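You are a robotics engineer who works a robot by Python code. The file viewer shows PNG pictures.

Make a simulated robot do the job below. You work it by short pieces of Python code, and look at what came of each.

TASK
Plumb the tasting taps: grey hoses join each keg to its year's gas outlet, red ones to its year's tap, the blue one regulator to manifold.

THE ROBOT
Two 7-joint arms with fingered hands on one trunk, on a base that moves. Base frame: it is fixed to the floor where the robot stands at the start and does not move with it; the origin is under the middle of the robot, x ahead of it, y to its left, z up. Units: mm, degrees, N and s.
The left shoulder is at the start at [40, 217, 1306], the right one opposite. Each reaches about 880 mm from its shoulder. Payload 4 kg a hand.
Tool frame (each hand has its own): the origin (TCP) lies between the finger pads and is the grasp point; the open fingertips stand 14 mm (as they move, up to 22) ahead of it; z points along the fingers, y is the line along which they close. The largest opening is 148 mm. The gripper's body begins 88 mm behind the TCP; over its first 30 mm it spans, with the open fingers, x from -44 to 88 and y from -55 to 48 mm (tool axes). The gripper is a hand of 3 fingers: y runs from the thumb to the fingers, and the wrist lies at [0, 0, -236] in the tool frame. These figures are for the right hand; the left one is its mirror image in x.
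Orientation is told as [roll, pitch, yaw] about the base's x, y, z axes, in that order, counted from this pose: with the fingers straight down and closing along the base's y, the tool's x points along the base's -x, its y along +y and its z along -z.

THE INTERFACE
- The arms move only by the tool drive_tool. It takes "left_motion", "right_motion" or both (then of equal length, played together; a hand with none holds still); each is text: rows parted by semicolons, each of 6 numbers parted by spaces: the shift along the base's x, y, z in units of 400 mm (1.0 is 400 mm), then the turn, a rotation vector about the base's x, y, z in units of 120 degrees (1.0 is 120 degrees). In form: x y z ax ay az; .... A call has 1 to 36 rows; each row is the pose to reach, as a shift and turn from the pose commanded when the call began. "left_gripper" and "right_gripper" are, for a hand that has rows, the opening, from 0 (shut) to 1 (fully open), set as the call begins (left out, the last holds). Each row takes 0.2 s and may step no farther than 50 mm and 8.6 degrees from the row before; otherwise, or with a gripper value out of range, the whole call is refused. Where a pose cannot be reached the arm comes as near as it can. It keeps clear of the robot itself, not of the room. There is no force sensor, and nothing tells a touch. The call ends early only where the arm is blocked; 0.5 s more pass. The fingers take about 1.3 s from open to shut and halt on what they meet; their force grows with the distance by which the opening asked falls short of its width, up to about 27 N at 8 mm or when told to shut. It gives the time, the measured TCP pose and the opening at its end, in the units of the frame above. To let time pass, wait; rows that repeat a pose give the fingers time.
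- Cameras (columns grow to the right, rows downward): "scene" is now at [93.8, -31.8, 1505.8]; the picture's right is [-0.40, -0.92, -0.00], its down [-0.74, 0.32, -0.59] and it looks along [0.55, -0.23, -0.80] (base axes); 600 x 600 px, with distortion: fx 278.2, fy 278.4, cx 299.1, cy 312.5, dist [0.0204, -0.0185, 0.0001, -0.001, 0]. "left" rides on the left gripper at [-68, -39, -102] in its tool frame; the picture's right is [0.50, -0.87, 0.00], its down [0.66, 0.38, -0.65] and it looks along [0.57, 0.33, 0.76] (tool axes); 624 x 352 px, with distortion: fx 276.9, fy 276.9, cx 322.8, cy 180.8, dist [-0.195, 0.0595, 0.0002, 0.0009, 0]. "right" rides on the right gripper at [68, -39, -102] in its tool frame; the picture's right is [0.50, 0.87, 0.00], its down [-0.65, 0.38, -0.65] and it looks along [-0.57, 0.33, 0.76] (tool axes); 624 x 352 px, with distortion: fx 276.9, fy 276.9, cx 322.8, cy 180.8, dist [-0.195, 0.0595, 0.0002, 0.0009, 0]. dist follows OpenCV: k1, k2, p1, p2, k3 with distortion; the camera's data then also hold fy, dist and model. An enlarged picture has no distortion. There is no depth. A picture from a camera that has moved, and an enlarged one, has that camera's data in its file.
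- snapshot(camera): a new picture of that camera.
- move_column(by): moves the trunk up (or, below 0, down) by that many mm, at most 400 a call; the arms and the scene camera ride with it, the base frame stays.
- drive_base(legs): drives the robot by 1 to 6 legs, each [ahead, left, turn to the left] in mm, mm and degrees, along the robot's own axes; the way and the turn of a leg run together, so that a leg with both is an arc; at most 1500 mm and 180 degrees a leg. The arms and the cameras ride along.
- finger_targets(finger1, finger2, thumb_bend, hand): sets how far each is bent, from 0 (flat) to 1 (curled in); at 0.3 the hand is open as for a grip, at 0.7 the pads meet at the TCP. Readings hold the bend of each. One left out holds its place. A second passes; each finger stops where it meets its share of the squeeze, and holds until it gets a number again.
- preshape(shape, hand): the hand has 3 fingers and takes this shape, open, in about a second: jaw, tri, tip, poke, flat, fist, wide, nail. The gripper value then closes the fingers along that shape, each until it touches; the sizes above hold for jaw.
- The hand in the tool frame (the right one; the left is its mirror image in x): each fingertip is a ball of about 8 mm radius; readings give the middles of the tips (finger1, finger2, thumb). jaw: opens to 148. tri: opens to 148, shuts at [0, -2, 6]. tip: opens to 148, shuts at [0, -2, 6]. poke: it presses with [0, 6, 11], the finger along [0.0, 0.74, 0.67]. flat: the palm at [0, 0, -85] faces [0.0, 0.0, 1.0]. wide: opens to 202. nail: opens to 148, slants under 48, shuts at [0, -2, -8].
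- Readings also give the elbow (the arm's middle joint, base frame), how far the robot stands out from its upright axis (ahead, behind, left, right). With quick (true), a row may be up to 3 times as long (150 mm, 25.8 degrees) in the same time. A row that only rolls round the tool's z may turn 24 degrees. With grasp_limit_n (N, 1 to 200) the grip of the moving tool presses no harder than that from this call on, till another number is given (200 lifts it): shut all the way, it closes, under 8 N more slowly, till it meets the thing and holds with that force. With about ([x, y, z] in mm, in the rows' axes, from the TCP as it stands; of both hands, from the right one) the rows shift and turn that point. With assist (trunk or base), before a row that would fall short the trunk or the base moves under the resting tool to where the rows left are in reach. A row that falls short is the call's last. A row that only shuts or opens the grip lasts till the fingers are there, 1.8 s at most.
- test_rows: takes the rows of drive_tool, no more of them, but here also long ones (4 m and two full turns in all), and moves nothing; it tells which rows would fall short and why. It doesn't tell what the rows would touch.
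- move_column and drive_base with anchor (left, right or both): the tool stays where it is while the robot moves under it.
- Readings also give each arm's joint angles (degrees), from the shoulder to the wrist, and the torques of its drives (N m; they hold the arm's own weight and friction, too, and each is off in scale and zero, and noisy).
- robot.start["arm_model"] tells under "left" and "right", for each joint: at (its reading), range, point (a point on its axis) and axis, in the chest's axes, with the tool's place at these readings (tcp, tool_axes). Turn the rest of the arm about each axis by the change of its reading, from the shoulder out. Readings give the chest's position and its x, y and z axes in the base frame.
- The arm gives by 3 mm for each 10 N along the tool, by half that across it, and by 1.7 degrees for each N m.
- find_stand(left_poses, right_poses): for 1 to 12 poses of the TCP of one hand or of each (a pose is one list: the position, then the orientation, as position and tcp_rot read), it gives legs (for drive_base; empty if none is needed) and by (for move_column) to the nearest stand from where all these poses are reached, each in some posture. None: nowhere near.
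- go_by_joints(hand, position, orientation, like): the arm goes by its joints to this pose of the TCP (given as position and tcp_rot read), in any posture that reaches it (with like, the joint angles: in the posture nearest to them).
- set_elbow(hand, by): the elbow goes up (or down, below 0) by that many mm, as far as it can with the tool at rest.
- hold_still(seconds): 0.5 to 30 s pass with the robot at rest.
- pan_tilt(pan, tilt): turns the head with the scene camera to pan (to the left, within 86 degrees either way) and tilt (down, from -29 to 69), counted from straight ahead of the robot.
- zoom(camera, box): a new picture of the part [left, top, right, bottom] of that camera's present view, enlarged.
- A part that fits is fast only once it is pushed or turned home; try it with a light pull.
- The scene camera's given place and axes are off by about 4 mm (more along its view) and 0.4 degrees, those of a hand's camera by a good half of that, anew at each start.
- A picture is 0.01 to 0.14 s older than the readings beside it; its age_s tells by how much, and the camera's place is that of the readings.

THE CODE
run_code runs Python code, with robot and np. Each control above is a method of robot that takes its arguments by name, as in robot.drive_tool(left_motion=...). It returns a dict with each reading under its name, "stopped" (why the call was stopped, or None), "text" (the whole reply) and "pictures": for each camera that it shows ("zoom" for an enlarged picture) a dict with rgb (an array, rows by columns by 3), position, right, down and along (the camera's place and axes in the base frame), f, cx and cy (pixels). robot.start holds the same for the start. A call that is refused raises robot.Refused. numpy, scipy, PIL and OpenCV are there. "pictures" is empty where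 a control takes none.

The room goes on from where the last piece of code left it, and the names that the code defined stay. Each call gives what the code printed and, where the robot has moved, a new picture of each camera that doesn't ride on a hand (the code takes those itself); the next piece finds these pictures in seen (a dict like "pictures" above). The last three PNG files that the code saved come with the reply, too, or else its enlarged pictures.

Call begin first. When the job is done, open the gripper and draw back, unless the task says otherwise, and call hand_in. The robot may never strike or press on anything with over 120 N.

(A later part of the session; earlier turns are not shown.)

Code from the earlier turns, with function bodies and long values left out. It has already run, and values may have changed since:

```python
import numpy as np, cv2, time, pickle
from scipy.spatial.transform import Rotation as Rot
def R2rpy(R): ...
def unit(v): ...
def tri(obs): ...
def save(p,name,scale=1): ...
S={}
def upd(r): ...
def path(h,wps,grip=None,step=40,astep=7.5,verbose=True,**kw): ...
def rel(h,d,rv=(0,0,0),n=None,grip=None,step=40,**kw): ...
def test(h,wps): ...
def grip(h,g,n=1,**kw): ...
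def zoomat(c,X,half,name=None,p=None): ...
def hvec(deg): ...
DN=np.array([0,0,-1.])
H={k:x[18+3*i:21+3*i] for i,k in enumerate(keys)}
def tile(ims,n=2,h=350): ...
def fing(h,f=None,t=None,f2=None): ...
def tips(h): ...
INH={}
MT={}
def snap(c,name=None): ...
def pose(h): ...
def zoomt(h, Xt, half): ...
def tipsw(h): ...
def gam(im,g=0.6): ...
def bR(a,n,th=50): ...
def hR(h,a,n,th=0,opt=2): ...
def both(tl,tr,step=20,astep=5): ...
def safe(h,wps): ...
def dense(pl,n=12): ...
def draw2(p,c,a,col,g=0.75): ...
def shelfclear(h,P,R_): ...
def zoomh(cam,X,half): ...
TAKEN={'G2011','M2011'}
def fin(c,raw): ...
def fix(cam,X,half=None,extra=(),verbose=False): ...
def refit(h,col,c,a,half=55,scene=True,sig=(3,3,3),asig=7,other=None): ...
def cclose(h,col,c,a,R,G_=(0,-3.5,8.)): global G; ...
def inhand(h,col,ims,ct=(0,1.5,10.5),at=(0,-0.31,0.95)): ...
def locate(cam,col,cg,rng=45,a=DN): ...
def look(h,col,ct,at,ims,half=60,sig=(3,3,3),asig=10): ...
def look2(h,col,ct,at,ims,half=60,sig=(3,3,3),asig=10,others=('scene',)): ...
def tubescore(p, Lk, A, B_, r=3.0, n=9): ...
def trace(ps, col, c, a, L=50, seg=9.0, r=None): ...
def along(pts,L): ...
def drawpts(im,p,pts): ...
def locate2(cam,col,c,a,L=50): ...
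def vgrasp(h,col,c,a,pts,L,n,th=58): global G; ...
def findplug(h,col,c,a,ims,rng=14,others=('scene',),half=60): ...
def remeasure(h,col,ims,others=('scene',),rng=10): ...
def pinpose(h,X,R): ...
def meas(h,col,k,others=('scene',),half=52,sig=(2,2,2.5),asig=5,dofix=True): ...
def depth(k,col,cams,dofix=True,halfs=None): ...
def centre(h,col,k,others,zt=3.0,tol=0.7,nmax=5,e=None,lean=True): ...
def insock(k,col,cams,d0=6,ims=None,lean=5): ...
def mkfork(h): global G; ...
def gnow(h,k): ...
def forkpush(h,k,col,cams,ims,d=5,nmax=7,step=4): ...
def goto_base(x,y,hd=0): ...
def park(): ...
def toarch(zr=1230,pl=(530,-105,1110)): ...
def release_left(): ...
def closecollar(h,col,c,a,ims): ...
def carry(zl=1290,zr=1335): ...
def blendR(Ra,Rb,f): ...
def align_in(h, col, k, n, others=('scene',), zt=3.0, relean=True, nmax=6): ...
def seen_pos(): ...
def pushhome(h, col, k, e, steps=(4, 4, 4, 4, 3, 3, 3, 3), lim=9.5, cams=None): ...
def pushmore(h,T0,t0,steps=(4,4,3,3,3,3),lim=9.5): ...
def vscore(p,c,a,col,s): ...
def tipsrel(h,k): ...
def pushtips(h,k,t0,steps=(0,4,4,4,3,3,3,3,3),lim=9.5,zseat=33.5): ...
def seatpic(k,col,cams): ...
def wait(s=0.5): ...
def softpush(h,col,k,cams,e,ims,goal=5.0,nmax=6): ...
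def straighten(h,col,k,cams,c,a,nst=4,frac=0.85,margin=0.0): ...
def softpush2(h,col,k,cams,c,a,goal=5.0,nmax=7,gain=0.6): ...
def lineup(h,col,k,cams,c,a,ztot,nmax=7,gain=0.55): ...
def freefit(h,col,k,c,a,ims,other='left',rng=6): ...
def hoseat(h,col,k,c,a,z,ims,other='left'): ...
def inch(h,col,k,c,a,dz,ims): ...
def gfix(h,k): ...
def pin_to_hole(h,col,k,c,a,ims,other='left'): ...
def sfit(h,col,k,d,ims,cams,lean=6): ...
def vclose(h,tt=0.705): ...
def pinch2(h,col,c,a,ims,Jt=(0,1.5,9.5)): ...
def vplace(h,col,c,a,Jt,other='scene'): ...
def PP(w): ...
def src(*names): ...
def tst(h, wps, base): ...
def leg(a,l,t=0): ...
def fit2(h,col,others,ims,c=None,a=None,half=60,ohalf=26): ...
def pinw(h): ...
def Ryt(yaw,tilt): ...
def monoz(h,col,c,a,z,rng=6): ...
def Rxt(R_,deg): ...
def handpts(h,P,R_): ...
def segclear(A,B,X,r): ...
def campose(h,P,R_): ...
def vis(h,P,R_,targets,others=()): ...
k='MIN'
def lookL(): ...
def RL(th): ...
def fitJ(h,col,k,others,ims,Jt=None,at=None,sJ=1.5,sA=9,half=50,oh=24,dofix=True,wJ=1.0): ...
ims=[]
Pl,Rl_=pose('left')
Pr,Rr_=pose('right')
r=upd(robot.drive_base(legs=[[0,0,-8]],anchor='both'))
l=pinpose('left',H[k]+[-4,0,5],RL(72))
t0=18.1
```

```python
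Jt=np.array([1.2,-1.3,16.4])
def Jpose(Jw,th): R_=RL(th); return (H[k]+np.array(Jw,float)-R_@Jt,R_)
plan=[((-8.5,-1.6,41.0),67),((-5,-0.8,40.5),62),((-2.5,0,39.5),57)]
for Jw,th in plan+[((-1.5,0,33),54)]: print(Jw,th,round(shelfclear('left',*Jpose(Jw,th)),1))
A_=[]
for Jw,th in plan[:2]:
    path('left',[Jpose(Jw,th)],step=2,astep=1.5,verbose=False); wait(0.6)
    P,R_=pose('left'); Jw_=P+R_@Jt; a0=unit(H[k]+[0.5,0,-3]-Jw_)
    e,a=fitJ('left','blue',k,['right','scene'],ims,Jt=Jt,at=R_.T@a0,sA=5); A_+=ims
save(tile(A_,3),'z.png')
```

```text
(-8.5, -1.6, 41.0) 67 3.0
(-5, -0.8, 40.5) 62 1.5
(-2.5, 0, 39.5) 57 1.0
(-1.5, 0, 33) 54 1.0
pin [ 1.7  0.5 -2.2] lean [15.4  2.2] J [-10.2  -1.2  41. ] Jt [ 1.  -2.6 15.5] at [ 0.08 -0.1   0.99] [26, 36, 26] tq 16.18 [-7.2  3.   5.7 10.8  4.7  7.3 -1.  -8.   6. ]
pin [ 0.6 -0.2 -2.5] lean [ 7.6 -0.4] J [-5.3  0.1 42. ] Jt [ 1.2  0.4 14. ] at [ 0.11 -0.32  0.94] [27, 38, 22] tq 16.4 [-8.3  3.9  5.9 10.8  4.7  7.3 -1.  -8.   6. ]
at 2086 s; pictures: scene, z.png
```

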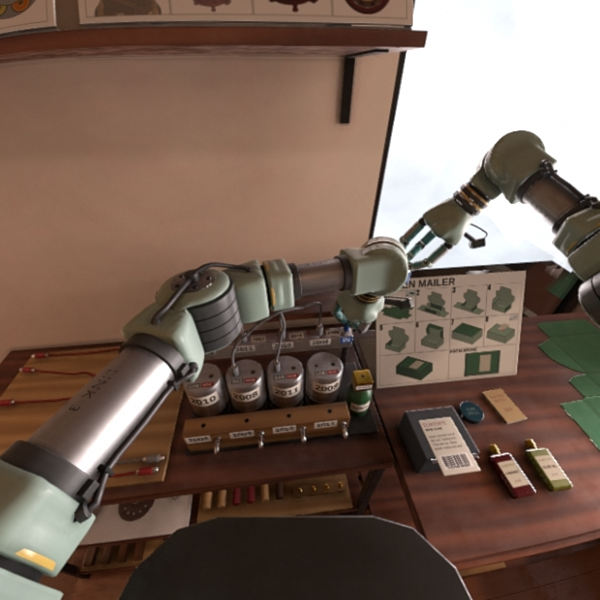

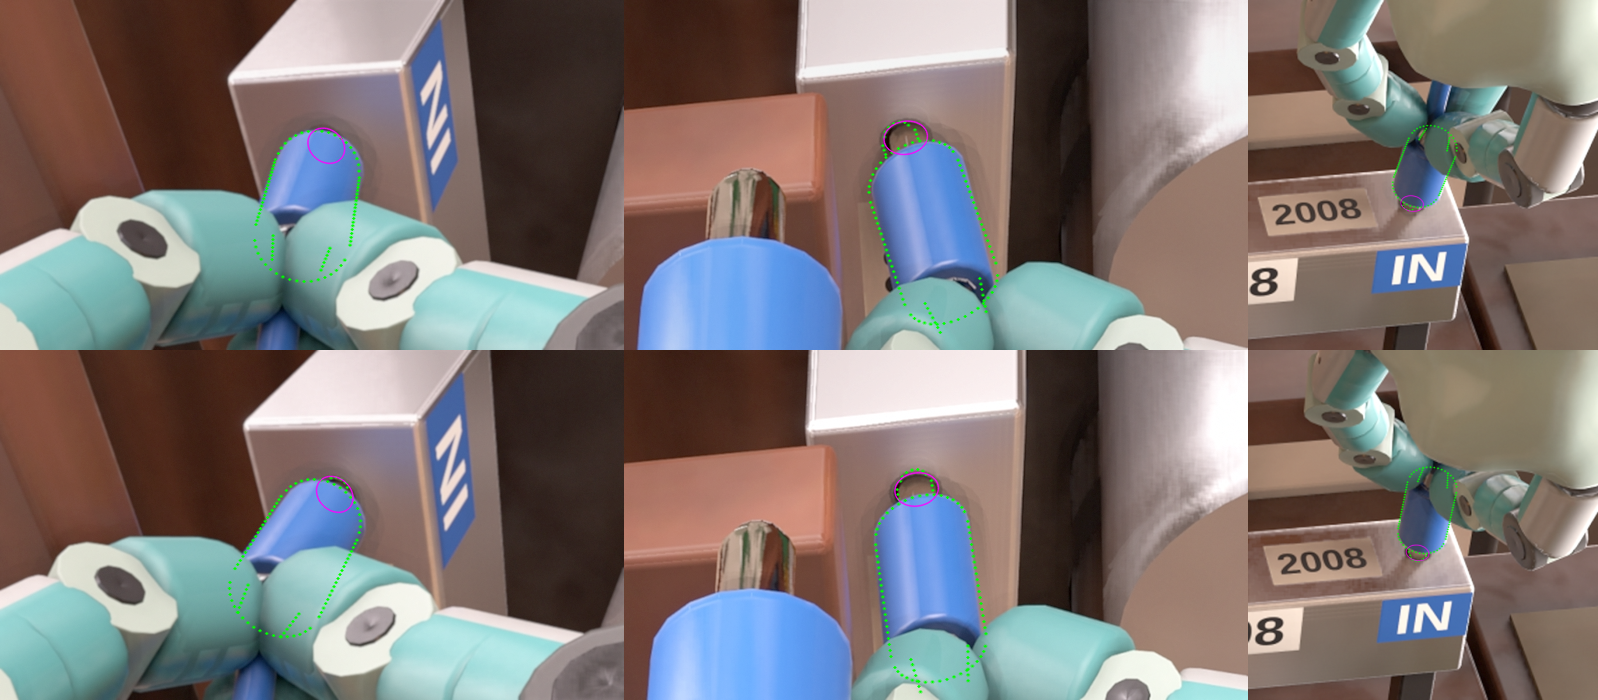

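```python
def stepJ(Jw,th,A_):
    global Jt,e,a
    l=Jpose(Jw,th); print('shelf',round(shelfclear('left',*l),1)); path('left',[l],step=2,astep=1.5,verbose=False); wait(0.6)
    P,R_=pose('left'); Jw_=P+R_@Jt; a0=unit(H[k]+[0.3,0,-4]-Jw_)
    e,a=fitJ('left','blue',k,['right','scene'],ims,Jt=Jt,at=R_.T@a0,sA=4,sJ=2); A_+=ims; Jt=INH['left'][0]-20.7*INH['left'][1]
    print('   tips',(tipsw('left')-H[k]).round(1).tolist())
Jt=np.array([1.2,0.2,14.3]); A_=[]
stepJ((-2.5,0,40),57,A_)
stepJ((-1.5,0,-e[2]*0+e[2]+44.9-3),55,A_)
save(tile(A_,3),'z.png')
```

```text
shelf 0.2
pin [ 0.9 -0.1 -2.4] lean [4.  1.3] J [-2.2 -1.2 42.3] Jt [ 0.7  0.7 13.3] at [ 0.16 -0.45  0.88] [28, 34, 19] tq 15.86 [-8.3  3.9  5.9 10.6  6.3  7.2 -1.  -8.   6. ]
   tips [[-1.6, -8.9, 51.6], [-3.0, 9.9, 48.9], [-12.8, -5.0, 44.3]]
shelf -0.4
pin [ 0.5  0.7 -3.4] lean [0.8 1.2] J [-0.2 -0.2 41.5] Jt [ 0.   1.8 13.9] at [ 0.19 -0.53  0.83] [29, 36, 12] tq 14.78 [-8.3  3.9  5.9 10.6  6.   6.6 -1.  -8.   6. ]
   tips [[-1.3, -7.5, 50.6], [-3.3, 11.2, 47.9], [-12.2, -3.8, 42.8]]
at 2090 s; pictures: scene, z.png
```

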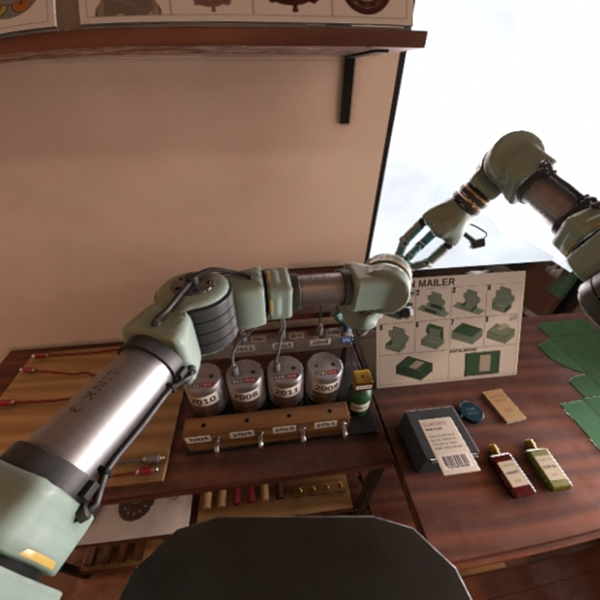

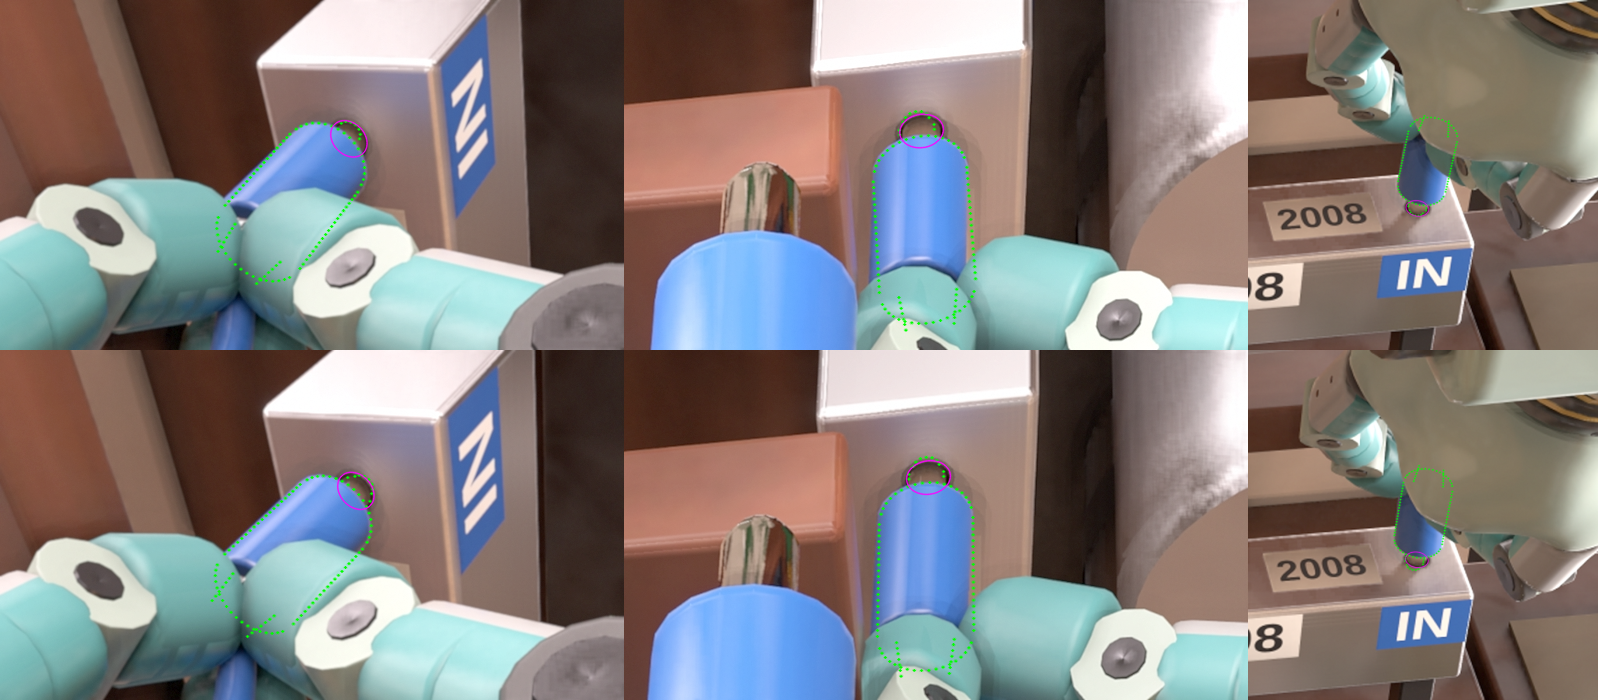

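```python
def pushJ(h,col,k,dz,others,A_,xb=-0.5):
    global Jt,e,a
    Jw=e-44.9*a; rel(h,[np.clip((xb-Jw[0])*0.7,-2,1.5),np.clip(-Jw[1]*0.6,-1.5,1.5),-dz],n=3); wait(0.6)
    P,R_=pose(h); a0=unit(a+DN); J0=H[k]+[0,0,min(0,e[2]-dz*0.4)]-44.9*a0
    e,a=fitJ(h,col,k,others,ims,Jt=R_.T@(J0-P),at=R_.T@a0,sA=2.5,sJ=2,wJ=0.5); A_+=ims; Jt=INH[h][0]-20.7*INH[h][1]
    print('   tips',(tipsw(h)-H[k]).round(1).tolist(),'dtq %.1f'%(t0-S[h+'_joint torques'][0]))
A_=[]
for i in range(2): pushJ('left','blue',k,3.2,['right','scene'],A_,xb=-1)
save(tile(A_,3),'z.png')
```

```text
pin [ 1.7  1.8 -5.4] lean [6.7 4.8] J [-3.5 -1.9 39. ] Jt [-1.3 -1.1 10.8] at [ 0.22 -0.42  0.88] [27, 29, 8] tq 13.89 [-6.   2.9  5.1 12.   5.5  6.8  0.  -8.6  6.3]
   tips [[-2.6, -5.3, 46.6], [-3.4, 12.7, 43.6], [-12.3, -2.6, 38.4]] dtq 4.2
pin [ 1.8  3.  -5.5] lean [7.6 6.8] J [-4.1 -2.3 38.7] Jt [-1.7 -1.1 10.3] at [ 0.25 -0.4   0.88] [28, 29, 2] tq 13.08 [-4.6  3.5  5.6 12.   5.5  6.8 -0.2 -8.3  6.3]
   tips [[-2.5, -3.7, 45.6], [-3.8, 12.8, 42.9], [-12.4, -2.7, 37.8]] dtq 5.0
at 2093 s; pictures: scene, z.png
```

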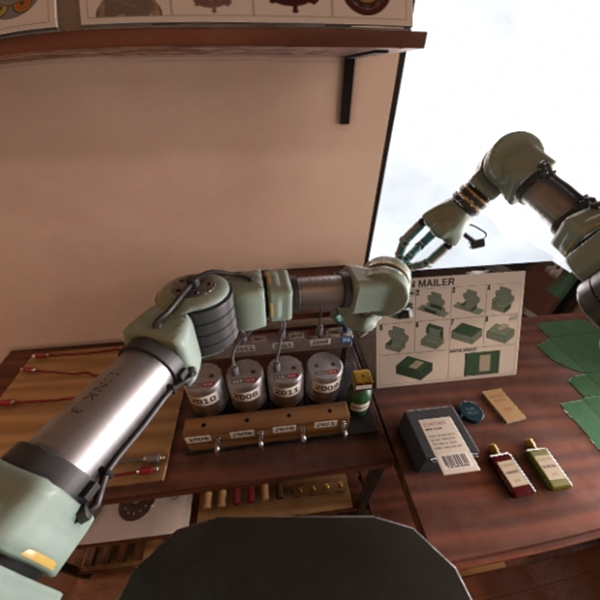

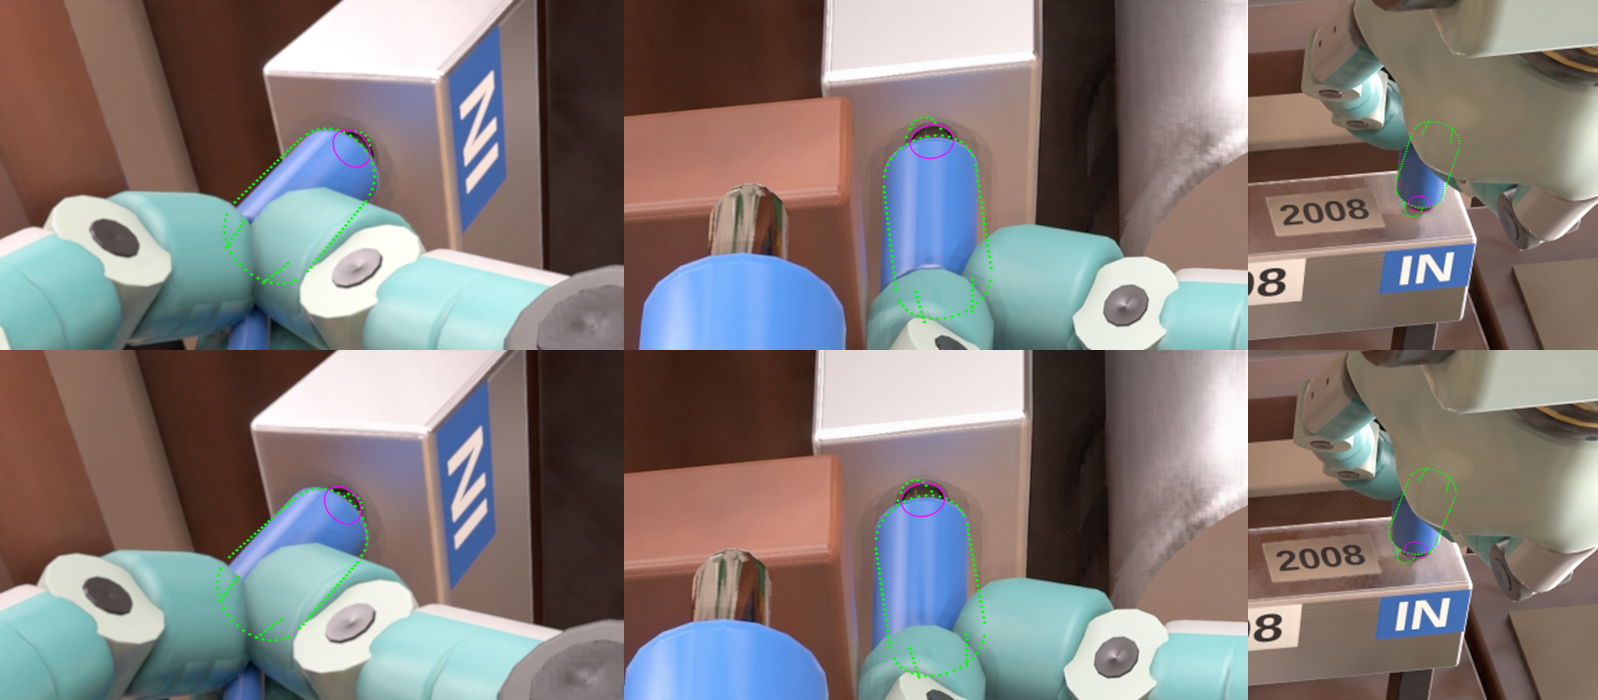

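```python
def ins2(k,col,cams,d0,ims,lean=4,halfs=None,x0=(0,0)):
    ps=[]
    for cam in cams:
        fix(cam,H[k]+([0,0,0] if cam=='scene' else [-20,0,0]),45 if cam=='scene' else 90); ps.append(zoomh(cam,H[k]+[0,0,18],14 if cam=='scene' else (22 if np.linalg.norm(pose(cam)[0]-H[k])>150 else 44)))
    rng=np.random.default_rng(0); x=np.array([d0,x0[0],x0[1],0,0.]); sd=np.array([2.0,lean,lean,0.4,0.4])
    def ca(x):
        a=unit([np.radians(x[1]),np.radians(x[2]),-1]); tip=H[k]+[x[3],x[4],0]+a*x[0]; return tip-24.2*a,a
    def sc(x,s): 
        c,a=ca(x); return sum(vscore(p,c,a,col,s) for p in ps)-(x[3]**2+x[4]**2)*5-max(0,x[0]-11.8)*30
    for s,m in ((0.9,1),(0.7,.7),(0.5,.5),(0.35,.3),(0.3,.2),(0.25,.12)):
        C=[x]+[x+sd*m*rng.normal(size=5) for _ in range(60)]; v=[sc(y,s) for y in C]; x=C[int(np.argmax(v))]
    c,a=ca(x); print(k,'depth %.1f lean %.1f %.1f'%tuple(x[:3]),'J',(c-20.7*a-H[k]).round(1),'sc',[round(float(vscore(p,c,a,col,0.3))) for p in ps])
    ims+=[draw2(p,c,a,col) for p in ps]; return x[0],c,a
A_=[]; d,c,a=ins2(k,'blue',['left','right'],5,A_,lean=6); save(tile(A_,2),'z.png')
```

```text
MIN depth 4.8 lean 4.6 0.9 J [-2.8 -0.3 40. ] sc [23, 24]
at 2093 s; pictures: z.png
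```

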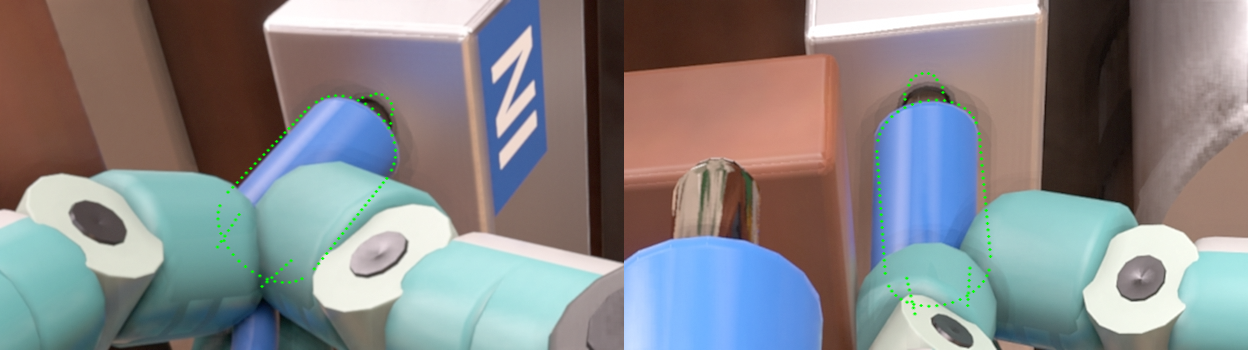

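```python
def tipsH(h,k):
    fix(h,H[k]+[-10,0,0],110); V=zoomt(h,[0,0,20],50); P,R_=V['tcp']; return P+tips(h)@R_.T-H[k]
A_=[]
for dz in (0,3,3):
    T=tipsH('left',k); m=(T[0]+T[1])/2
    rel('left',[np.clip(-2.5-m[0],-1.5,1.5)*0.7,np.clip(1.5-m[1],-3.5,3.5)*0.9,-dz],n=3); wait(0.6)
    T=tipsH('left',k); print(T.round(1).tolist(),'dtq %.1f'%(t0-S['left_joint torques'][0]),tips('left').ravel())
    d,c,a=ins2(k,'blue',['left','right'],d+dz*0.4,A_,lean=3)
save(tile(A_,2),'z.png')
```

```text
[[-2.1, -5.1, 44.1], [-4.0, 12.4, 40.1], [-12.9, -3.4, 35.9]] dtq 5.3 [-4.6  3.5  5.6 13.3  4.5  7.5  0.7 -9.1  6.1]
MIN depth 7.0 lean 1.1 -3.3 J [-0.8  2.2 37.9] sc [19, 25]
[[-3.3, -8.1, 43.2], [-3.7, 9.1, 38.7], [-12.0, -5.8, 36.1]] dtq 5.3 [-5.1  2.6  5.  12.3  4.5  8.2  0.2 -7.5  5.8]
MIN depth 7.5 lean -1.8 1.5 J [ 1.3 -0.8 37.3] sc [18, 24]
[[-3.4, -8.5, 41.5], [-2.7, 7.8, 37.7], [-13.5, -4.7, 33.5]] dtq 6.8 [-6.3  2.5  4.6 10.   5.3  7.8  0.9 -8.9  5.2]
MIN depth 7.8 lean -1.7 1.0 J [ 1.2 -0.8 37.1] sc [18, 21]
at 2099 s; pictures: scene, z.png
```

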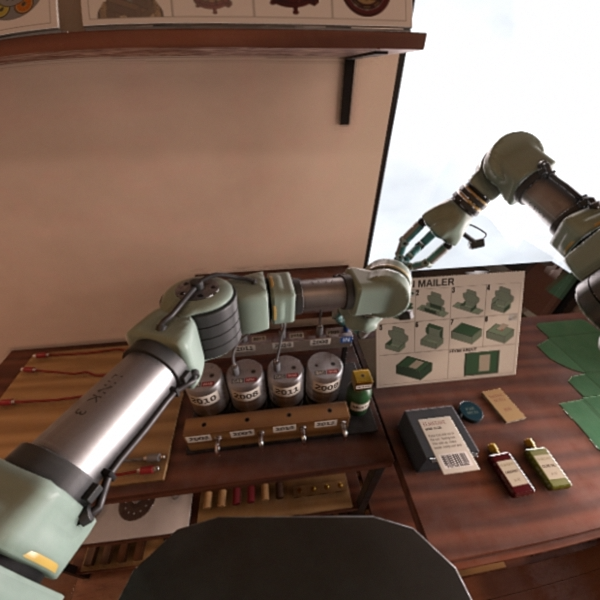

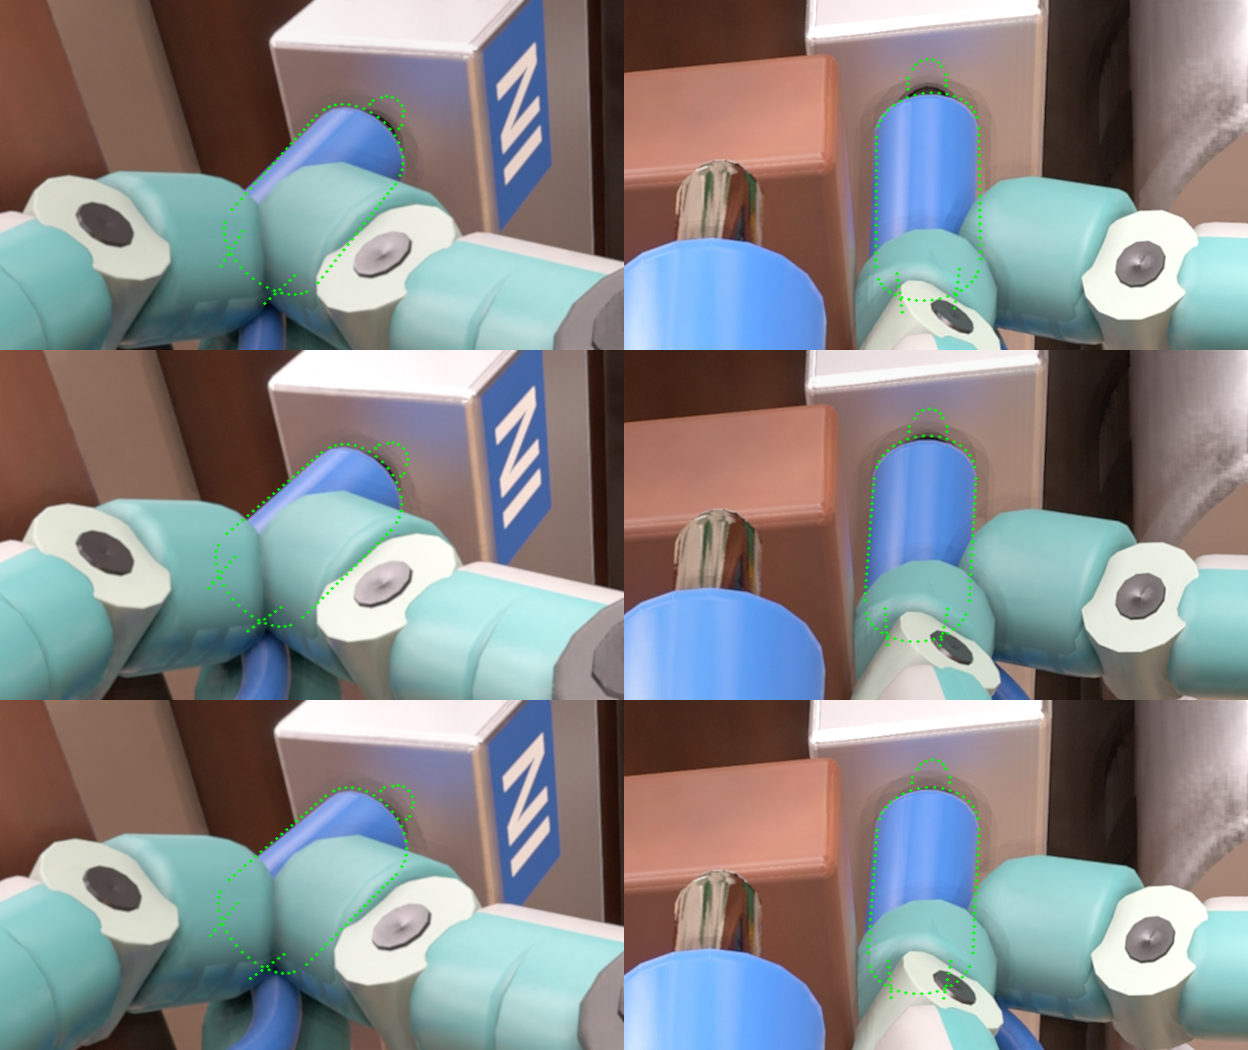

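```python
A_=[]
for dz in (3,3,3,2.5):
    T=tipsH('left',k); m=(T[0]+T[1])/2
    rel('left',[np.clip(-3.8-m[0],-1.5,1.5)*0.7,np.clip(0.5-m[1],-2,2)*0.7,-dz],n=3); wait(0.6)
    T=tipsH('left',k); dt=t0-S['left_joint torques'][0]; print(T.round(1).tolist(),'dtq %.1f'%dt,tips('left').ravel())
    d,c,a=ins2(k,'blue',['left','right'],min(11,d+dz*0.4),A_,lean=3)
    if dt>10.5 or (d>11 and dt>8): break
save(tile(A_[-4:],2),'z.png')
```

```text
[[-1.8, -9.5, 40.6], [-3.0, 8.3, 37.7], [-13.1, -5.2, 30.8]] dtq 6.6 [-8.4  4.2  5.9  9.5  6.4  7.2 -0.2 -9.   7.2]
MIN depth 7.0 lean 0.1 5.1 J [ 0.4 -3.2 37.7] sc [17, 21]
[[-2.8, -10.7, 39.2], [-4.6, 7.2, 37.1], [-13.8, -4.6, 30.8]] dtq 9.3 [-9.5  3.5  6.1  8.5  5.7  6.4  0.1 -8.2  6.4]
MIN depth 7.1 lean 0.1 6.3 J [ 0.3 -3.7 37.6] sc [15, 23]
[[-3.5, -9.0, 36.8], [-4.8, 8.5, 33.3], [-14.0, -3.3, 27.0]] dtq 8.2 [-9.2  3.9  4.6  8.5  5.7  6.4  0.1 -8.2  6.4]
MIN depth 11.8 lean -0.4 2.1 J [ 0.4 -1.4 33.1] sc [14, 24]
at 2105 s; pictures: scene, z.png
```

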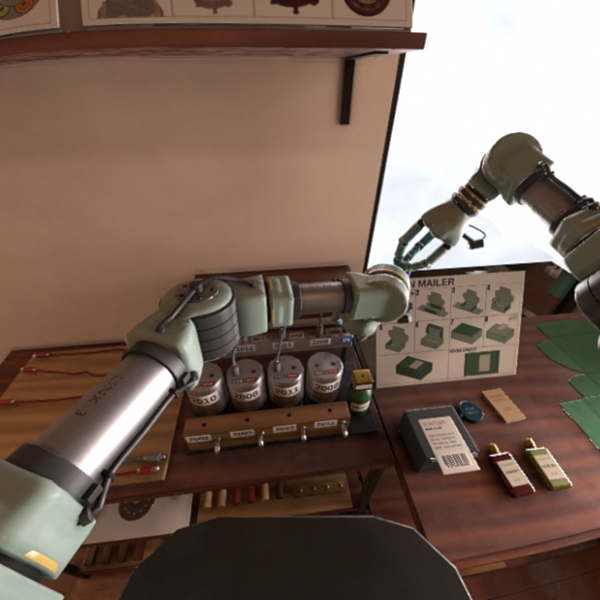

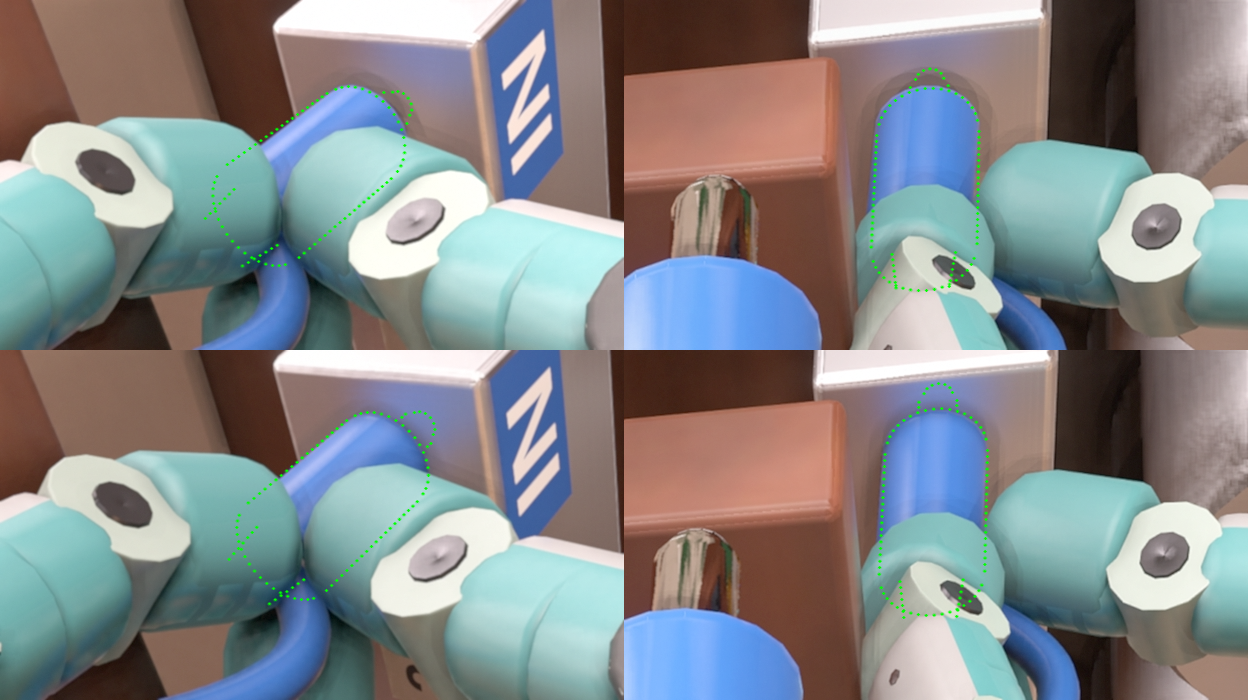

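```python
rel('left',[0.5,0,-2],n=2); wait(0.6); print(tipsH('left',k).round(1).tolist(),'dtq %.1f'%(t0-S['left_joint torques'][0]))
rel('left',[-1,0,9],n=4); wait(0.5); print(tipsH('left',k).round(1).tolist(),'dtq %.1f'%(t0-S['left_joint torques'][0]))
rel('left',[-1.5,0,6],n=3); wait(0.5); print(tipsH('left',k).round(1).tolist(),'dtq %.1f'%(t0-S['left_joint torques'][0]))
fing('left',0.675,0.60); print(tips('left').ravel()); rel('left',[-5,0,0],n=2); fing('left',0.63,None); rel('left',[-26,0,2],n=6); wait(0.7)
TAKEN.add('MIN')
A_=[]; d,c,a=ins2(k,'blue',['left','right'],10.5,A_,lean=3); A_+=[gam(snap('left')['rgb']),gam(snap('right')['rgb'])]; save(tile(A_,2),'z.png')
```

```text
[[-1.4, -8.6, 36.0], [-3.9, 9.5, 30.6], [-14.1, -3.4, 26.2]] dtq 9.5
[[-2.4, -7.3, 38.3], [-3.0, 10.7, 34.4], [-15.0, -4.5, 30.0]] dtq 5.1
[[-3.7, -6.1, 41.5], [-3.8, 11.2, 37.6], [-14.4, -3.0, 32.5]] dtq 4.3
[ -8.9   5.3   6.1  12.    6.9   5.3  -0.3 -25.8   6. ]
left no holes
MIN depth 11.9 lean 0.4 -1.9 J [-0.7  1.7 33. ] sc [19, 45]
at 2116 s; pictures: scene, z.png
```

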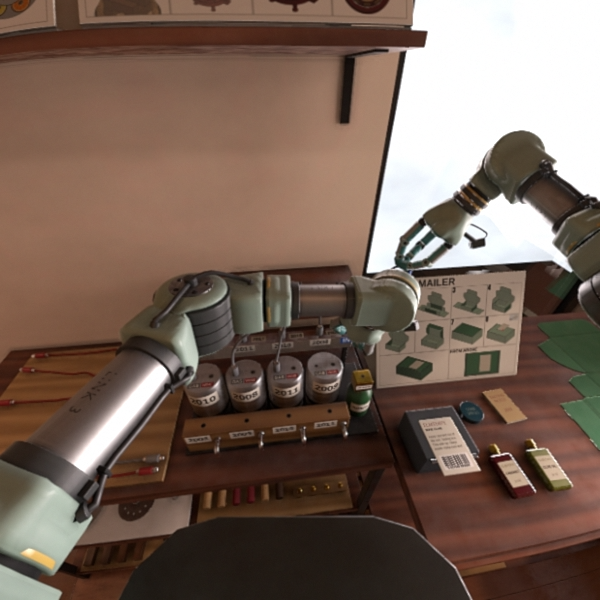

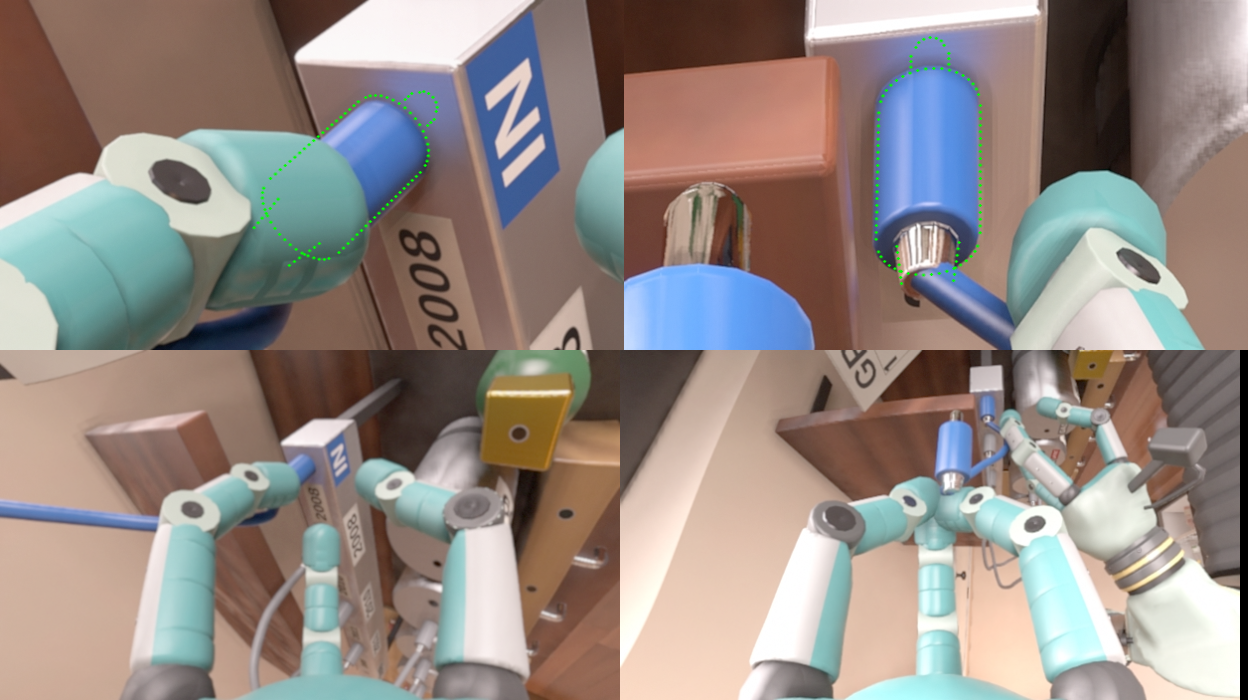

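```python
P,R_=pose('left'); wp=[(P+[-35,0,8],R_),(P+[-75,25,70],R_),(np.array([470,-690,1240.]),bR(DN,hvec(-45),55))]
safe('left',wp); path('left',wp,step=15,grip=0.4)
Rr=Rxt(Ryt(30,0),25); wp=[(np.array([560,-900,1195.]),Rxt(Ryt(42,5),28)),(np.array([490,-868,1168.]),Rr)]
safe('right',wp); path('right',wp,step=8,astep=3); wait(2); print(tips('right').ravel())
Zs=zoomat('scene',np.array([540,-835,1120.]),55); save(tile([gam(Zs['rgb']),gam(snap('left')['rgb']),gam(snap('right')['rgb'])],3,h=400),'z.png')
```

```text
left at [ 471.5 -689.7 1238.9] rpy [  35.     0.1 -135. ] err [ 1.5  0.3 -1.1] 0.1 gap 58.8
right at [ 489.1 -867.1 1167.9] rpy [ 22.2 -12.4  27.4] err [-0.9  0.9 -0.1] 0.3 gap 0.1
[ 0.8  3.2  2.4 -3.7 -0.7  3.8 -0.2 -7.8  6. ]
at 2127 s; pictures: scene, z.png
```

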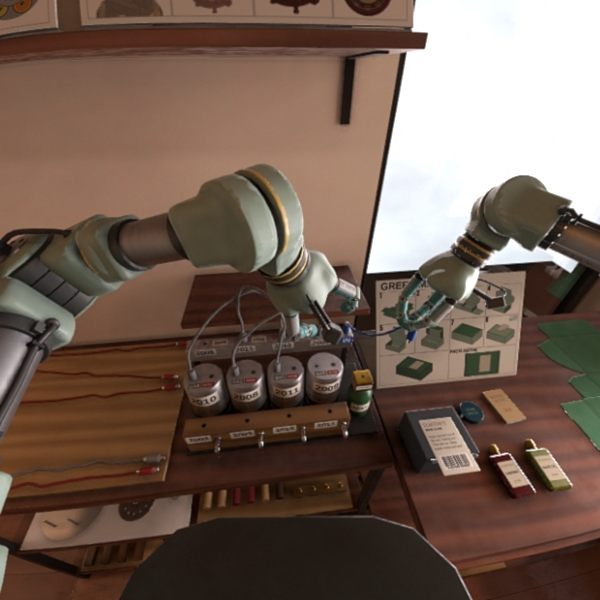

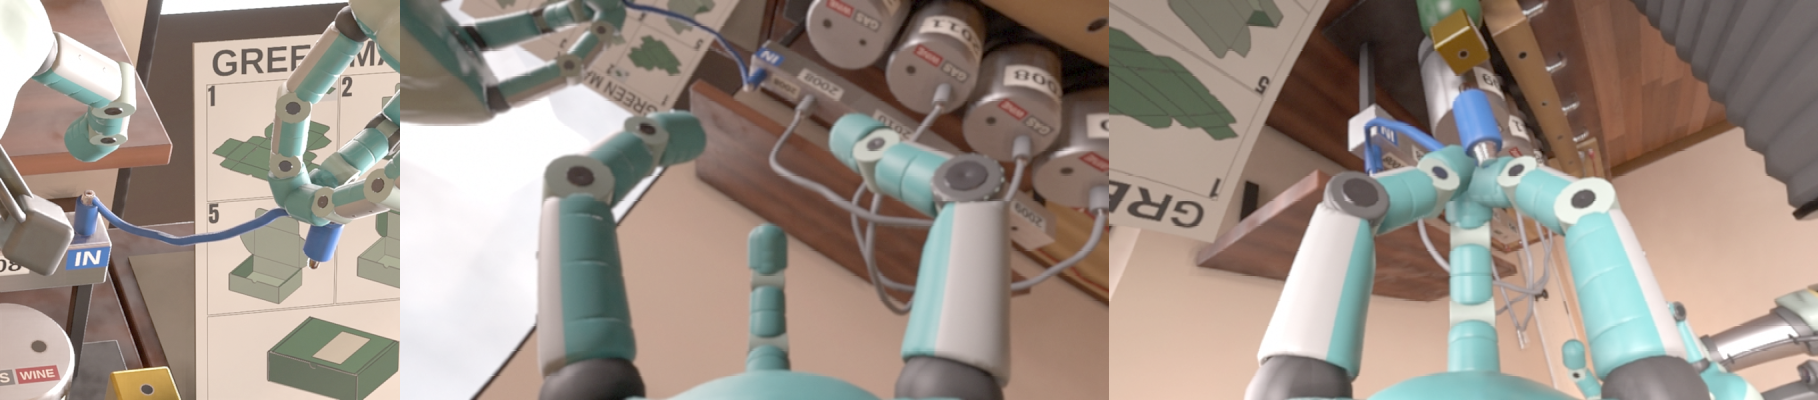

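```python
def hclear(Pl,Rl_,Pr,Rr_):
    A1_=handpts('left',Pl,Rl_); B1=handpts('right',Pr,Rr_)
    A1_=(np.vstack([A1_[0],Pl+Rl_@[-75,-43,-112]]),np.r_[A1_[1],28]); B1=(np.vstack([B1[0],Pr+Rr_@[75,-43,-112]]),np.r_[B1[1],28])
    return (np.linalg.norm(A1_[0][:,None]-B1[0][None],axis=2)-A1_[1][:,None]-B1[1][None]).min()
PRr=np.array([442,-858,1100.]); K=np.array([518,-829,1078.]); dh=unit([-0.93,-0.36,0.1])
Rr=Rot.from_euler('y',-12,degrees=True).as_matrix()@Rxt(Ryt(22,0),28)
print(test('right',[(PRr,Rr)])[:60])
for tilt in (15,25,35):
  for opt in (1,2):
    zt=Rot.from_rotvec(dh*np.radians(tilt)).apply(DN); zt=unit(zt+[-0.1,0,0]); R_=hR('left',dh,zt,opt=opt); P=K+R_[:,2]*14
    print(tilt,opt,zt.round(2),R2rpy(R_).round(),'clear',round(hclear(P,R_,PRr,Rr)),'cam',(P+R_@MT['left'][0]).round(),test('left',[(P-R_[:,2]*90,R_),(P,R_)])[:100].replace('\n',' '))
```

```text
every row is in reach
right fingertips at the last pose, as 
15 1 [-0.   -0.24 -0.97] [  13.   -6. -159.] clear 14 cam [ 441. -797. 1161.] every row is in reach left fingertips at the last pose, as now bent (base frame): [[495.0, -864.0, 1
15 2 [-0.   -0.24 -0.97] [-13.   6.  21.] clear 19 cam [ 597. -819. 1165.] left hand would fall short: row 1, 2 (row 1: joint 5, 7 at its end (1 is at the shoulder); short by 
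25 1 [ 0.06 -0.39 -0.92] [  23.   -6. -159.] clear 10 cam [ 436. -786. 1150.] every row is in reach left fingertips at the last pose, as now bent (base frame): [[496.0, -866.0, 1
25 2 [ 0.06 -0.39 -0.92] [-23.   6.  21.] clear 22 cam [ 591. -803. 1167.] left hand would fall short: row 1, 2 (row 1: joint 5, 7 at its end (1 is at the shoulder); short by 
35 1 [ 0.12 -0.54 -0.84] [  33.   -6. -159.] clear 7 cam [ 431. -776. 1137.] every row is in reach left fingertips at the last pose, as now bent (base frame): [[497.0, -867.0, 1
35 2 [ 0.12 -0.54 -0.84] [-33.   6.  21.] clear 24 cam [ 584. -787. 1166.] every row is in reach left fingertips at the last pose, as now bent (base frame): [[545.0, -814.0, 1
at 2127 s; pictures: scene
```

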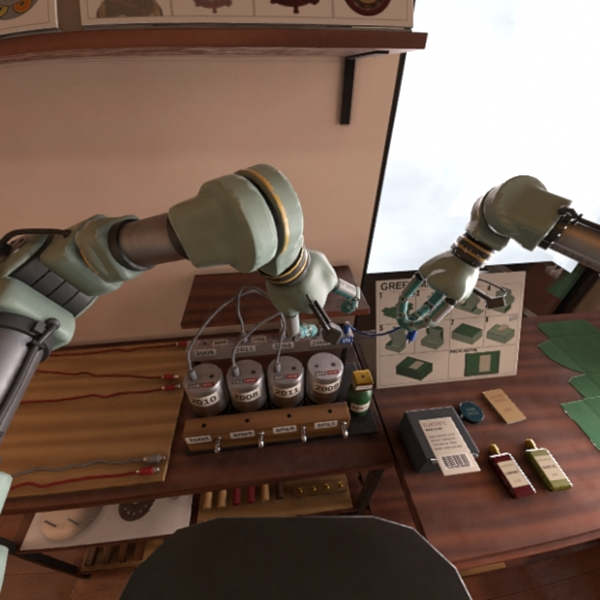

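```python
path('right',[(PRr,Rr)],step=8,astep=3); wait(1); print(tips('right').ravel())
Zs=zoomat('scene',np.array([530,-825,1080.]),50)
K=np.array([532,-824,1074.]); zt=unit([-0.05,-0.27,-0.96]); Rk=hR('left',dh,zt,opt=1); P=K-Rk[:,2]*75
print(hclear(P,Rk,PRr,Rr),hclear(K+Rk[:,2]*12,Rk,PRr,Rr)); wp=[(P+[0,40,50],Rk),(P,Rk)]; safe('left',wp); path('left',wp,step=15,grip=0.3); wait(0.5)
Vl=zoomh('left',K,110)
save(tile([gam(Zs['rgb']),gam(Vl['rgb'])],2,h=600),'z.png')
```

```text
right at [ 440.8 -857.6 1098.7] rpy [ 21.6 -21.3  21. ] err [-1.2  0.4 -1.3] 0.3 gap 0.1
[ 0.8  3.2  2.4 -3.7 -0.7  3.8 -0.2 -7.8  6. ]
27.73305098029212 23.37089261147665
left at [ 531.6 -806.7 1148.2] rpy [  13.5   -5.7 -158.6] err [-0.84 -1.72  1.65] 0.2 gap 44.3
at 2137 s; pictures: scene, z.png
```

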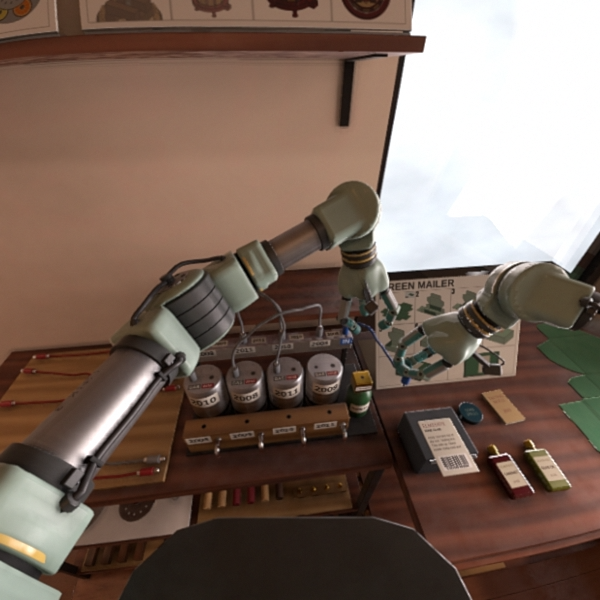

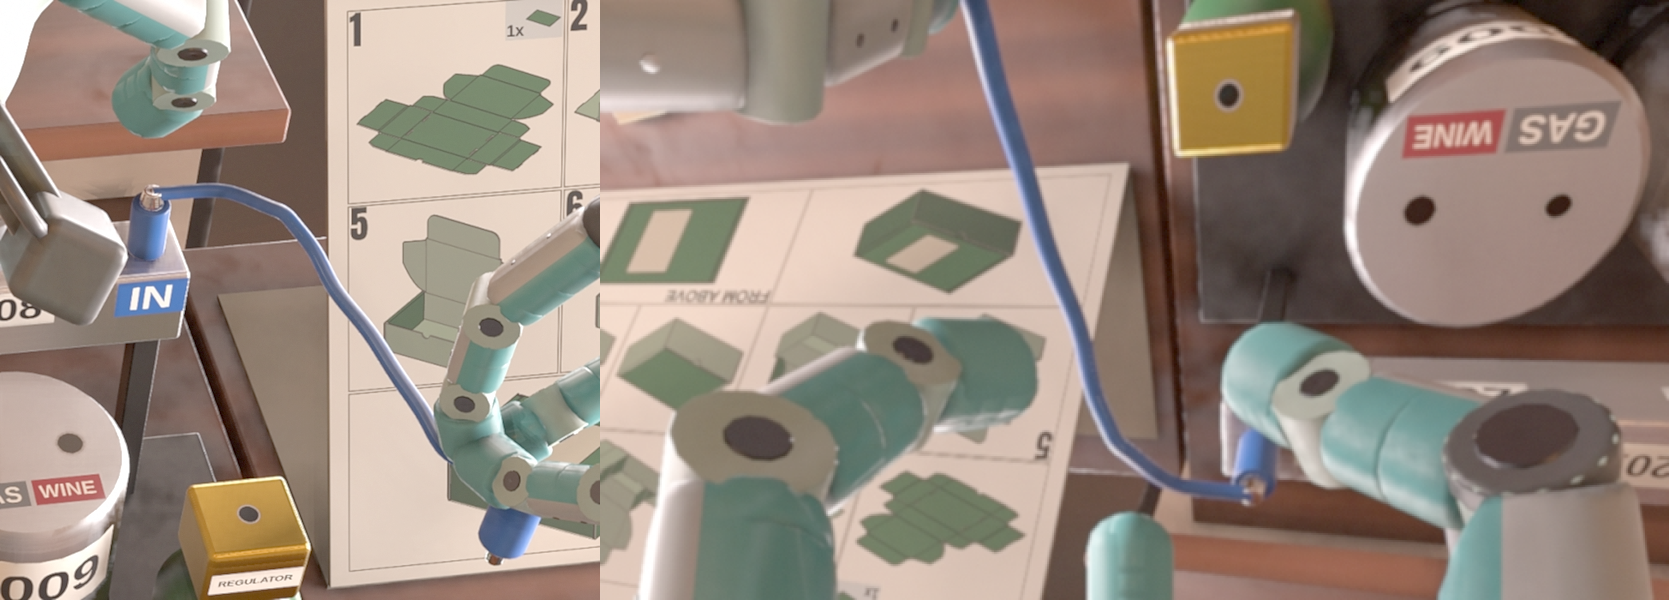

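```python
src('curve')
la=[(155,190),(225,190),(280,210),(315,250),(337,297),(385,355),(420,405),(440,450)]
lb=[((x-600)*350/600,y*350/600) for x,y in [(1250,492),(1175,485),(1125,450),(1095,400),(1078,320),(1040,225),(1008,120),(975,10)]]
D_=dense(lb,30); out=[]
for uv in la[1:]:
    best=min(((np.sum(tri([(Zs,uv),(Vl,tuple(q))])[1]),tuple(q)) for q in D_)); X=tri([(Zs,uv),(Vl,best[1])])[0]; out.append(X); print(X.round(1),round(best[0],2))
```

```text
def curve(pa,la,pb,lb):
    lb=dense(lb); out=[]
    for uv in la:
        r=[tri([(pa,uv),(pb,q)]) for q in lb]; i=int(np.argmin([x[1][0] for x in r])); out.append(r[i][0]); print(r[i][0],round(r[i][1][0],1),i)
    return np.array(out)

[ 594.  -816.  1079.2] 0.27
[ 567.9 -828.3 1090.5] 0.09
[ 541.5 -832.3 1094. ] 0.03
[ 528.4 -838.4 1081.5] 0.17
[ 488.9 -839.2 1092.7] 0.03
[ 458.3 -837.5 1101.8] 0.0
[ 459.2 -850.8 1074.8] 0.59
at 2137 s; pictures: none, as the robot has not moved
```

```python
K=np.array([533,-834,1088.]); dh=unit([-0.98,-0.18,0]); Rk=hR('left',dh,zt,opt=1); G=np.array([0,-4,-15.]); P=K-Rk@G
print(hclear(P,Rk,*pose('right'))); wp=[(P-Rk[:,2]*55,Rk),(P,Rk)]; safe('left',wp); path('left',wp,step=10); wait(0.5)
ims=[gam(zoomt('left',[0,0,-5],110)['rgb'])]
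grip('left',0,4,grasp_limit_n=200); wait(0.5); print(tips('left').ravel())
ims.append(gam(zoomt('left',[0,0,-5],110)['rgb'])); ims.append(gam(zoomat('scene',K,45)['rgb']))
save(tile(ims,2,h=400),'z.png')
```

```text
20.54396153747018
left at [ 536.2 -841.1 1075.8] rpy [  14.9   -0.1 -169.8] err [1.8  0.51 1.26] 0.2 gap 44.3
[-0.6  6.3  4.6  4.3  3.3  6.1  0.3 -8.5  6.9]
at 2143 s; pictures: scene, z.png
```

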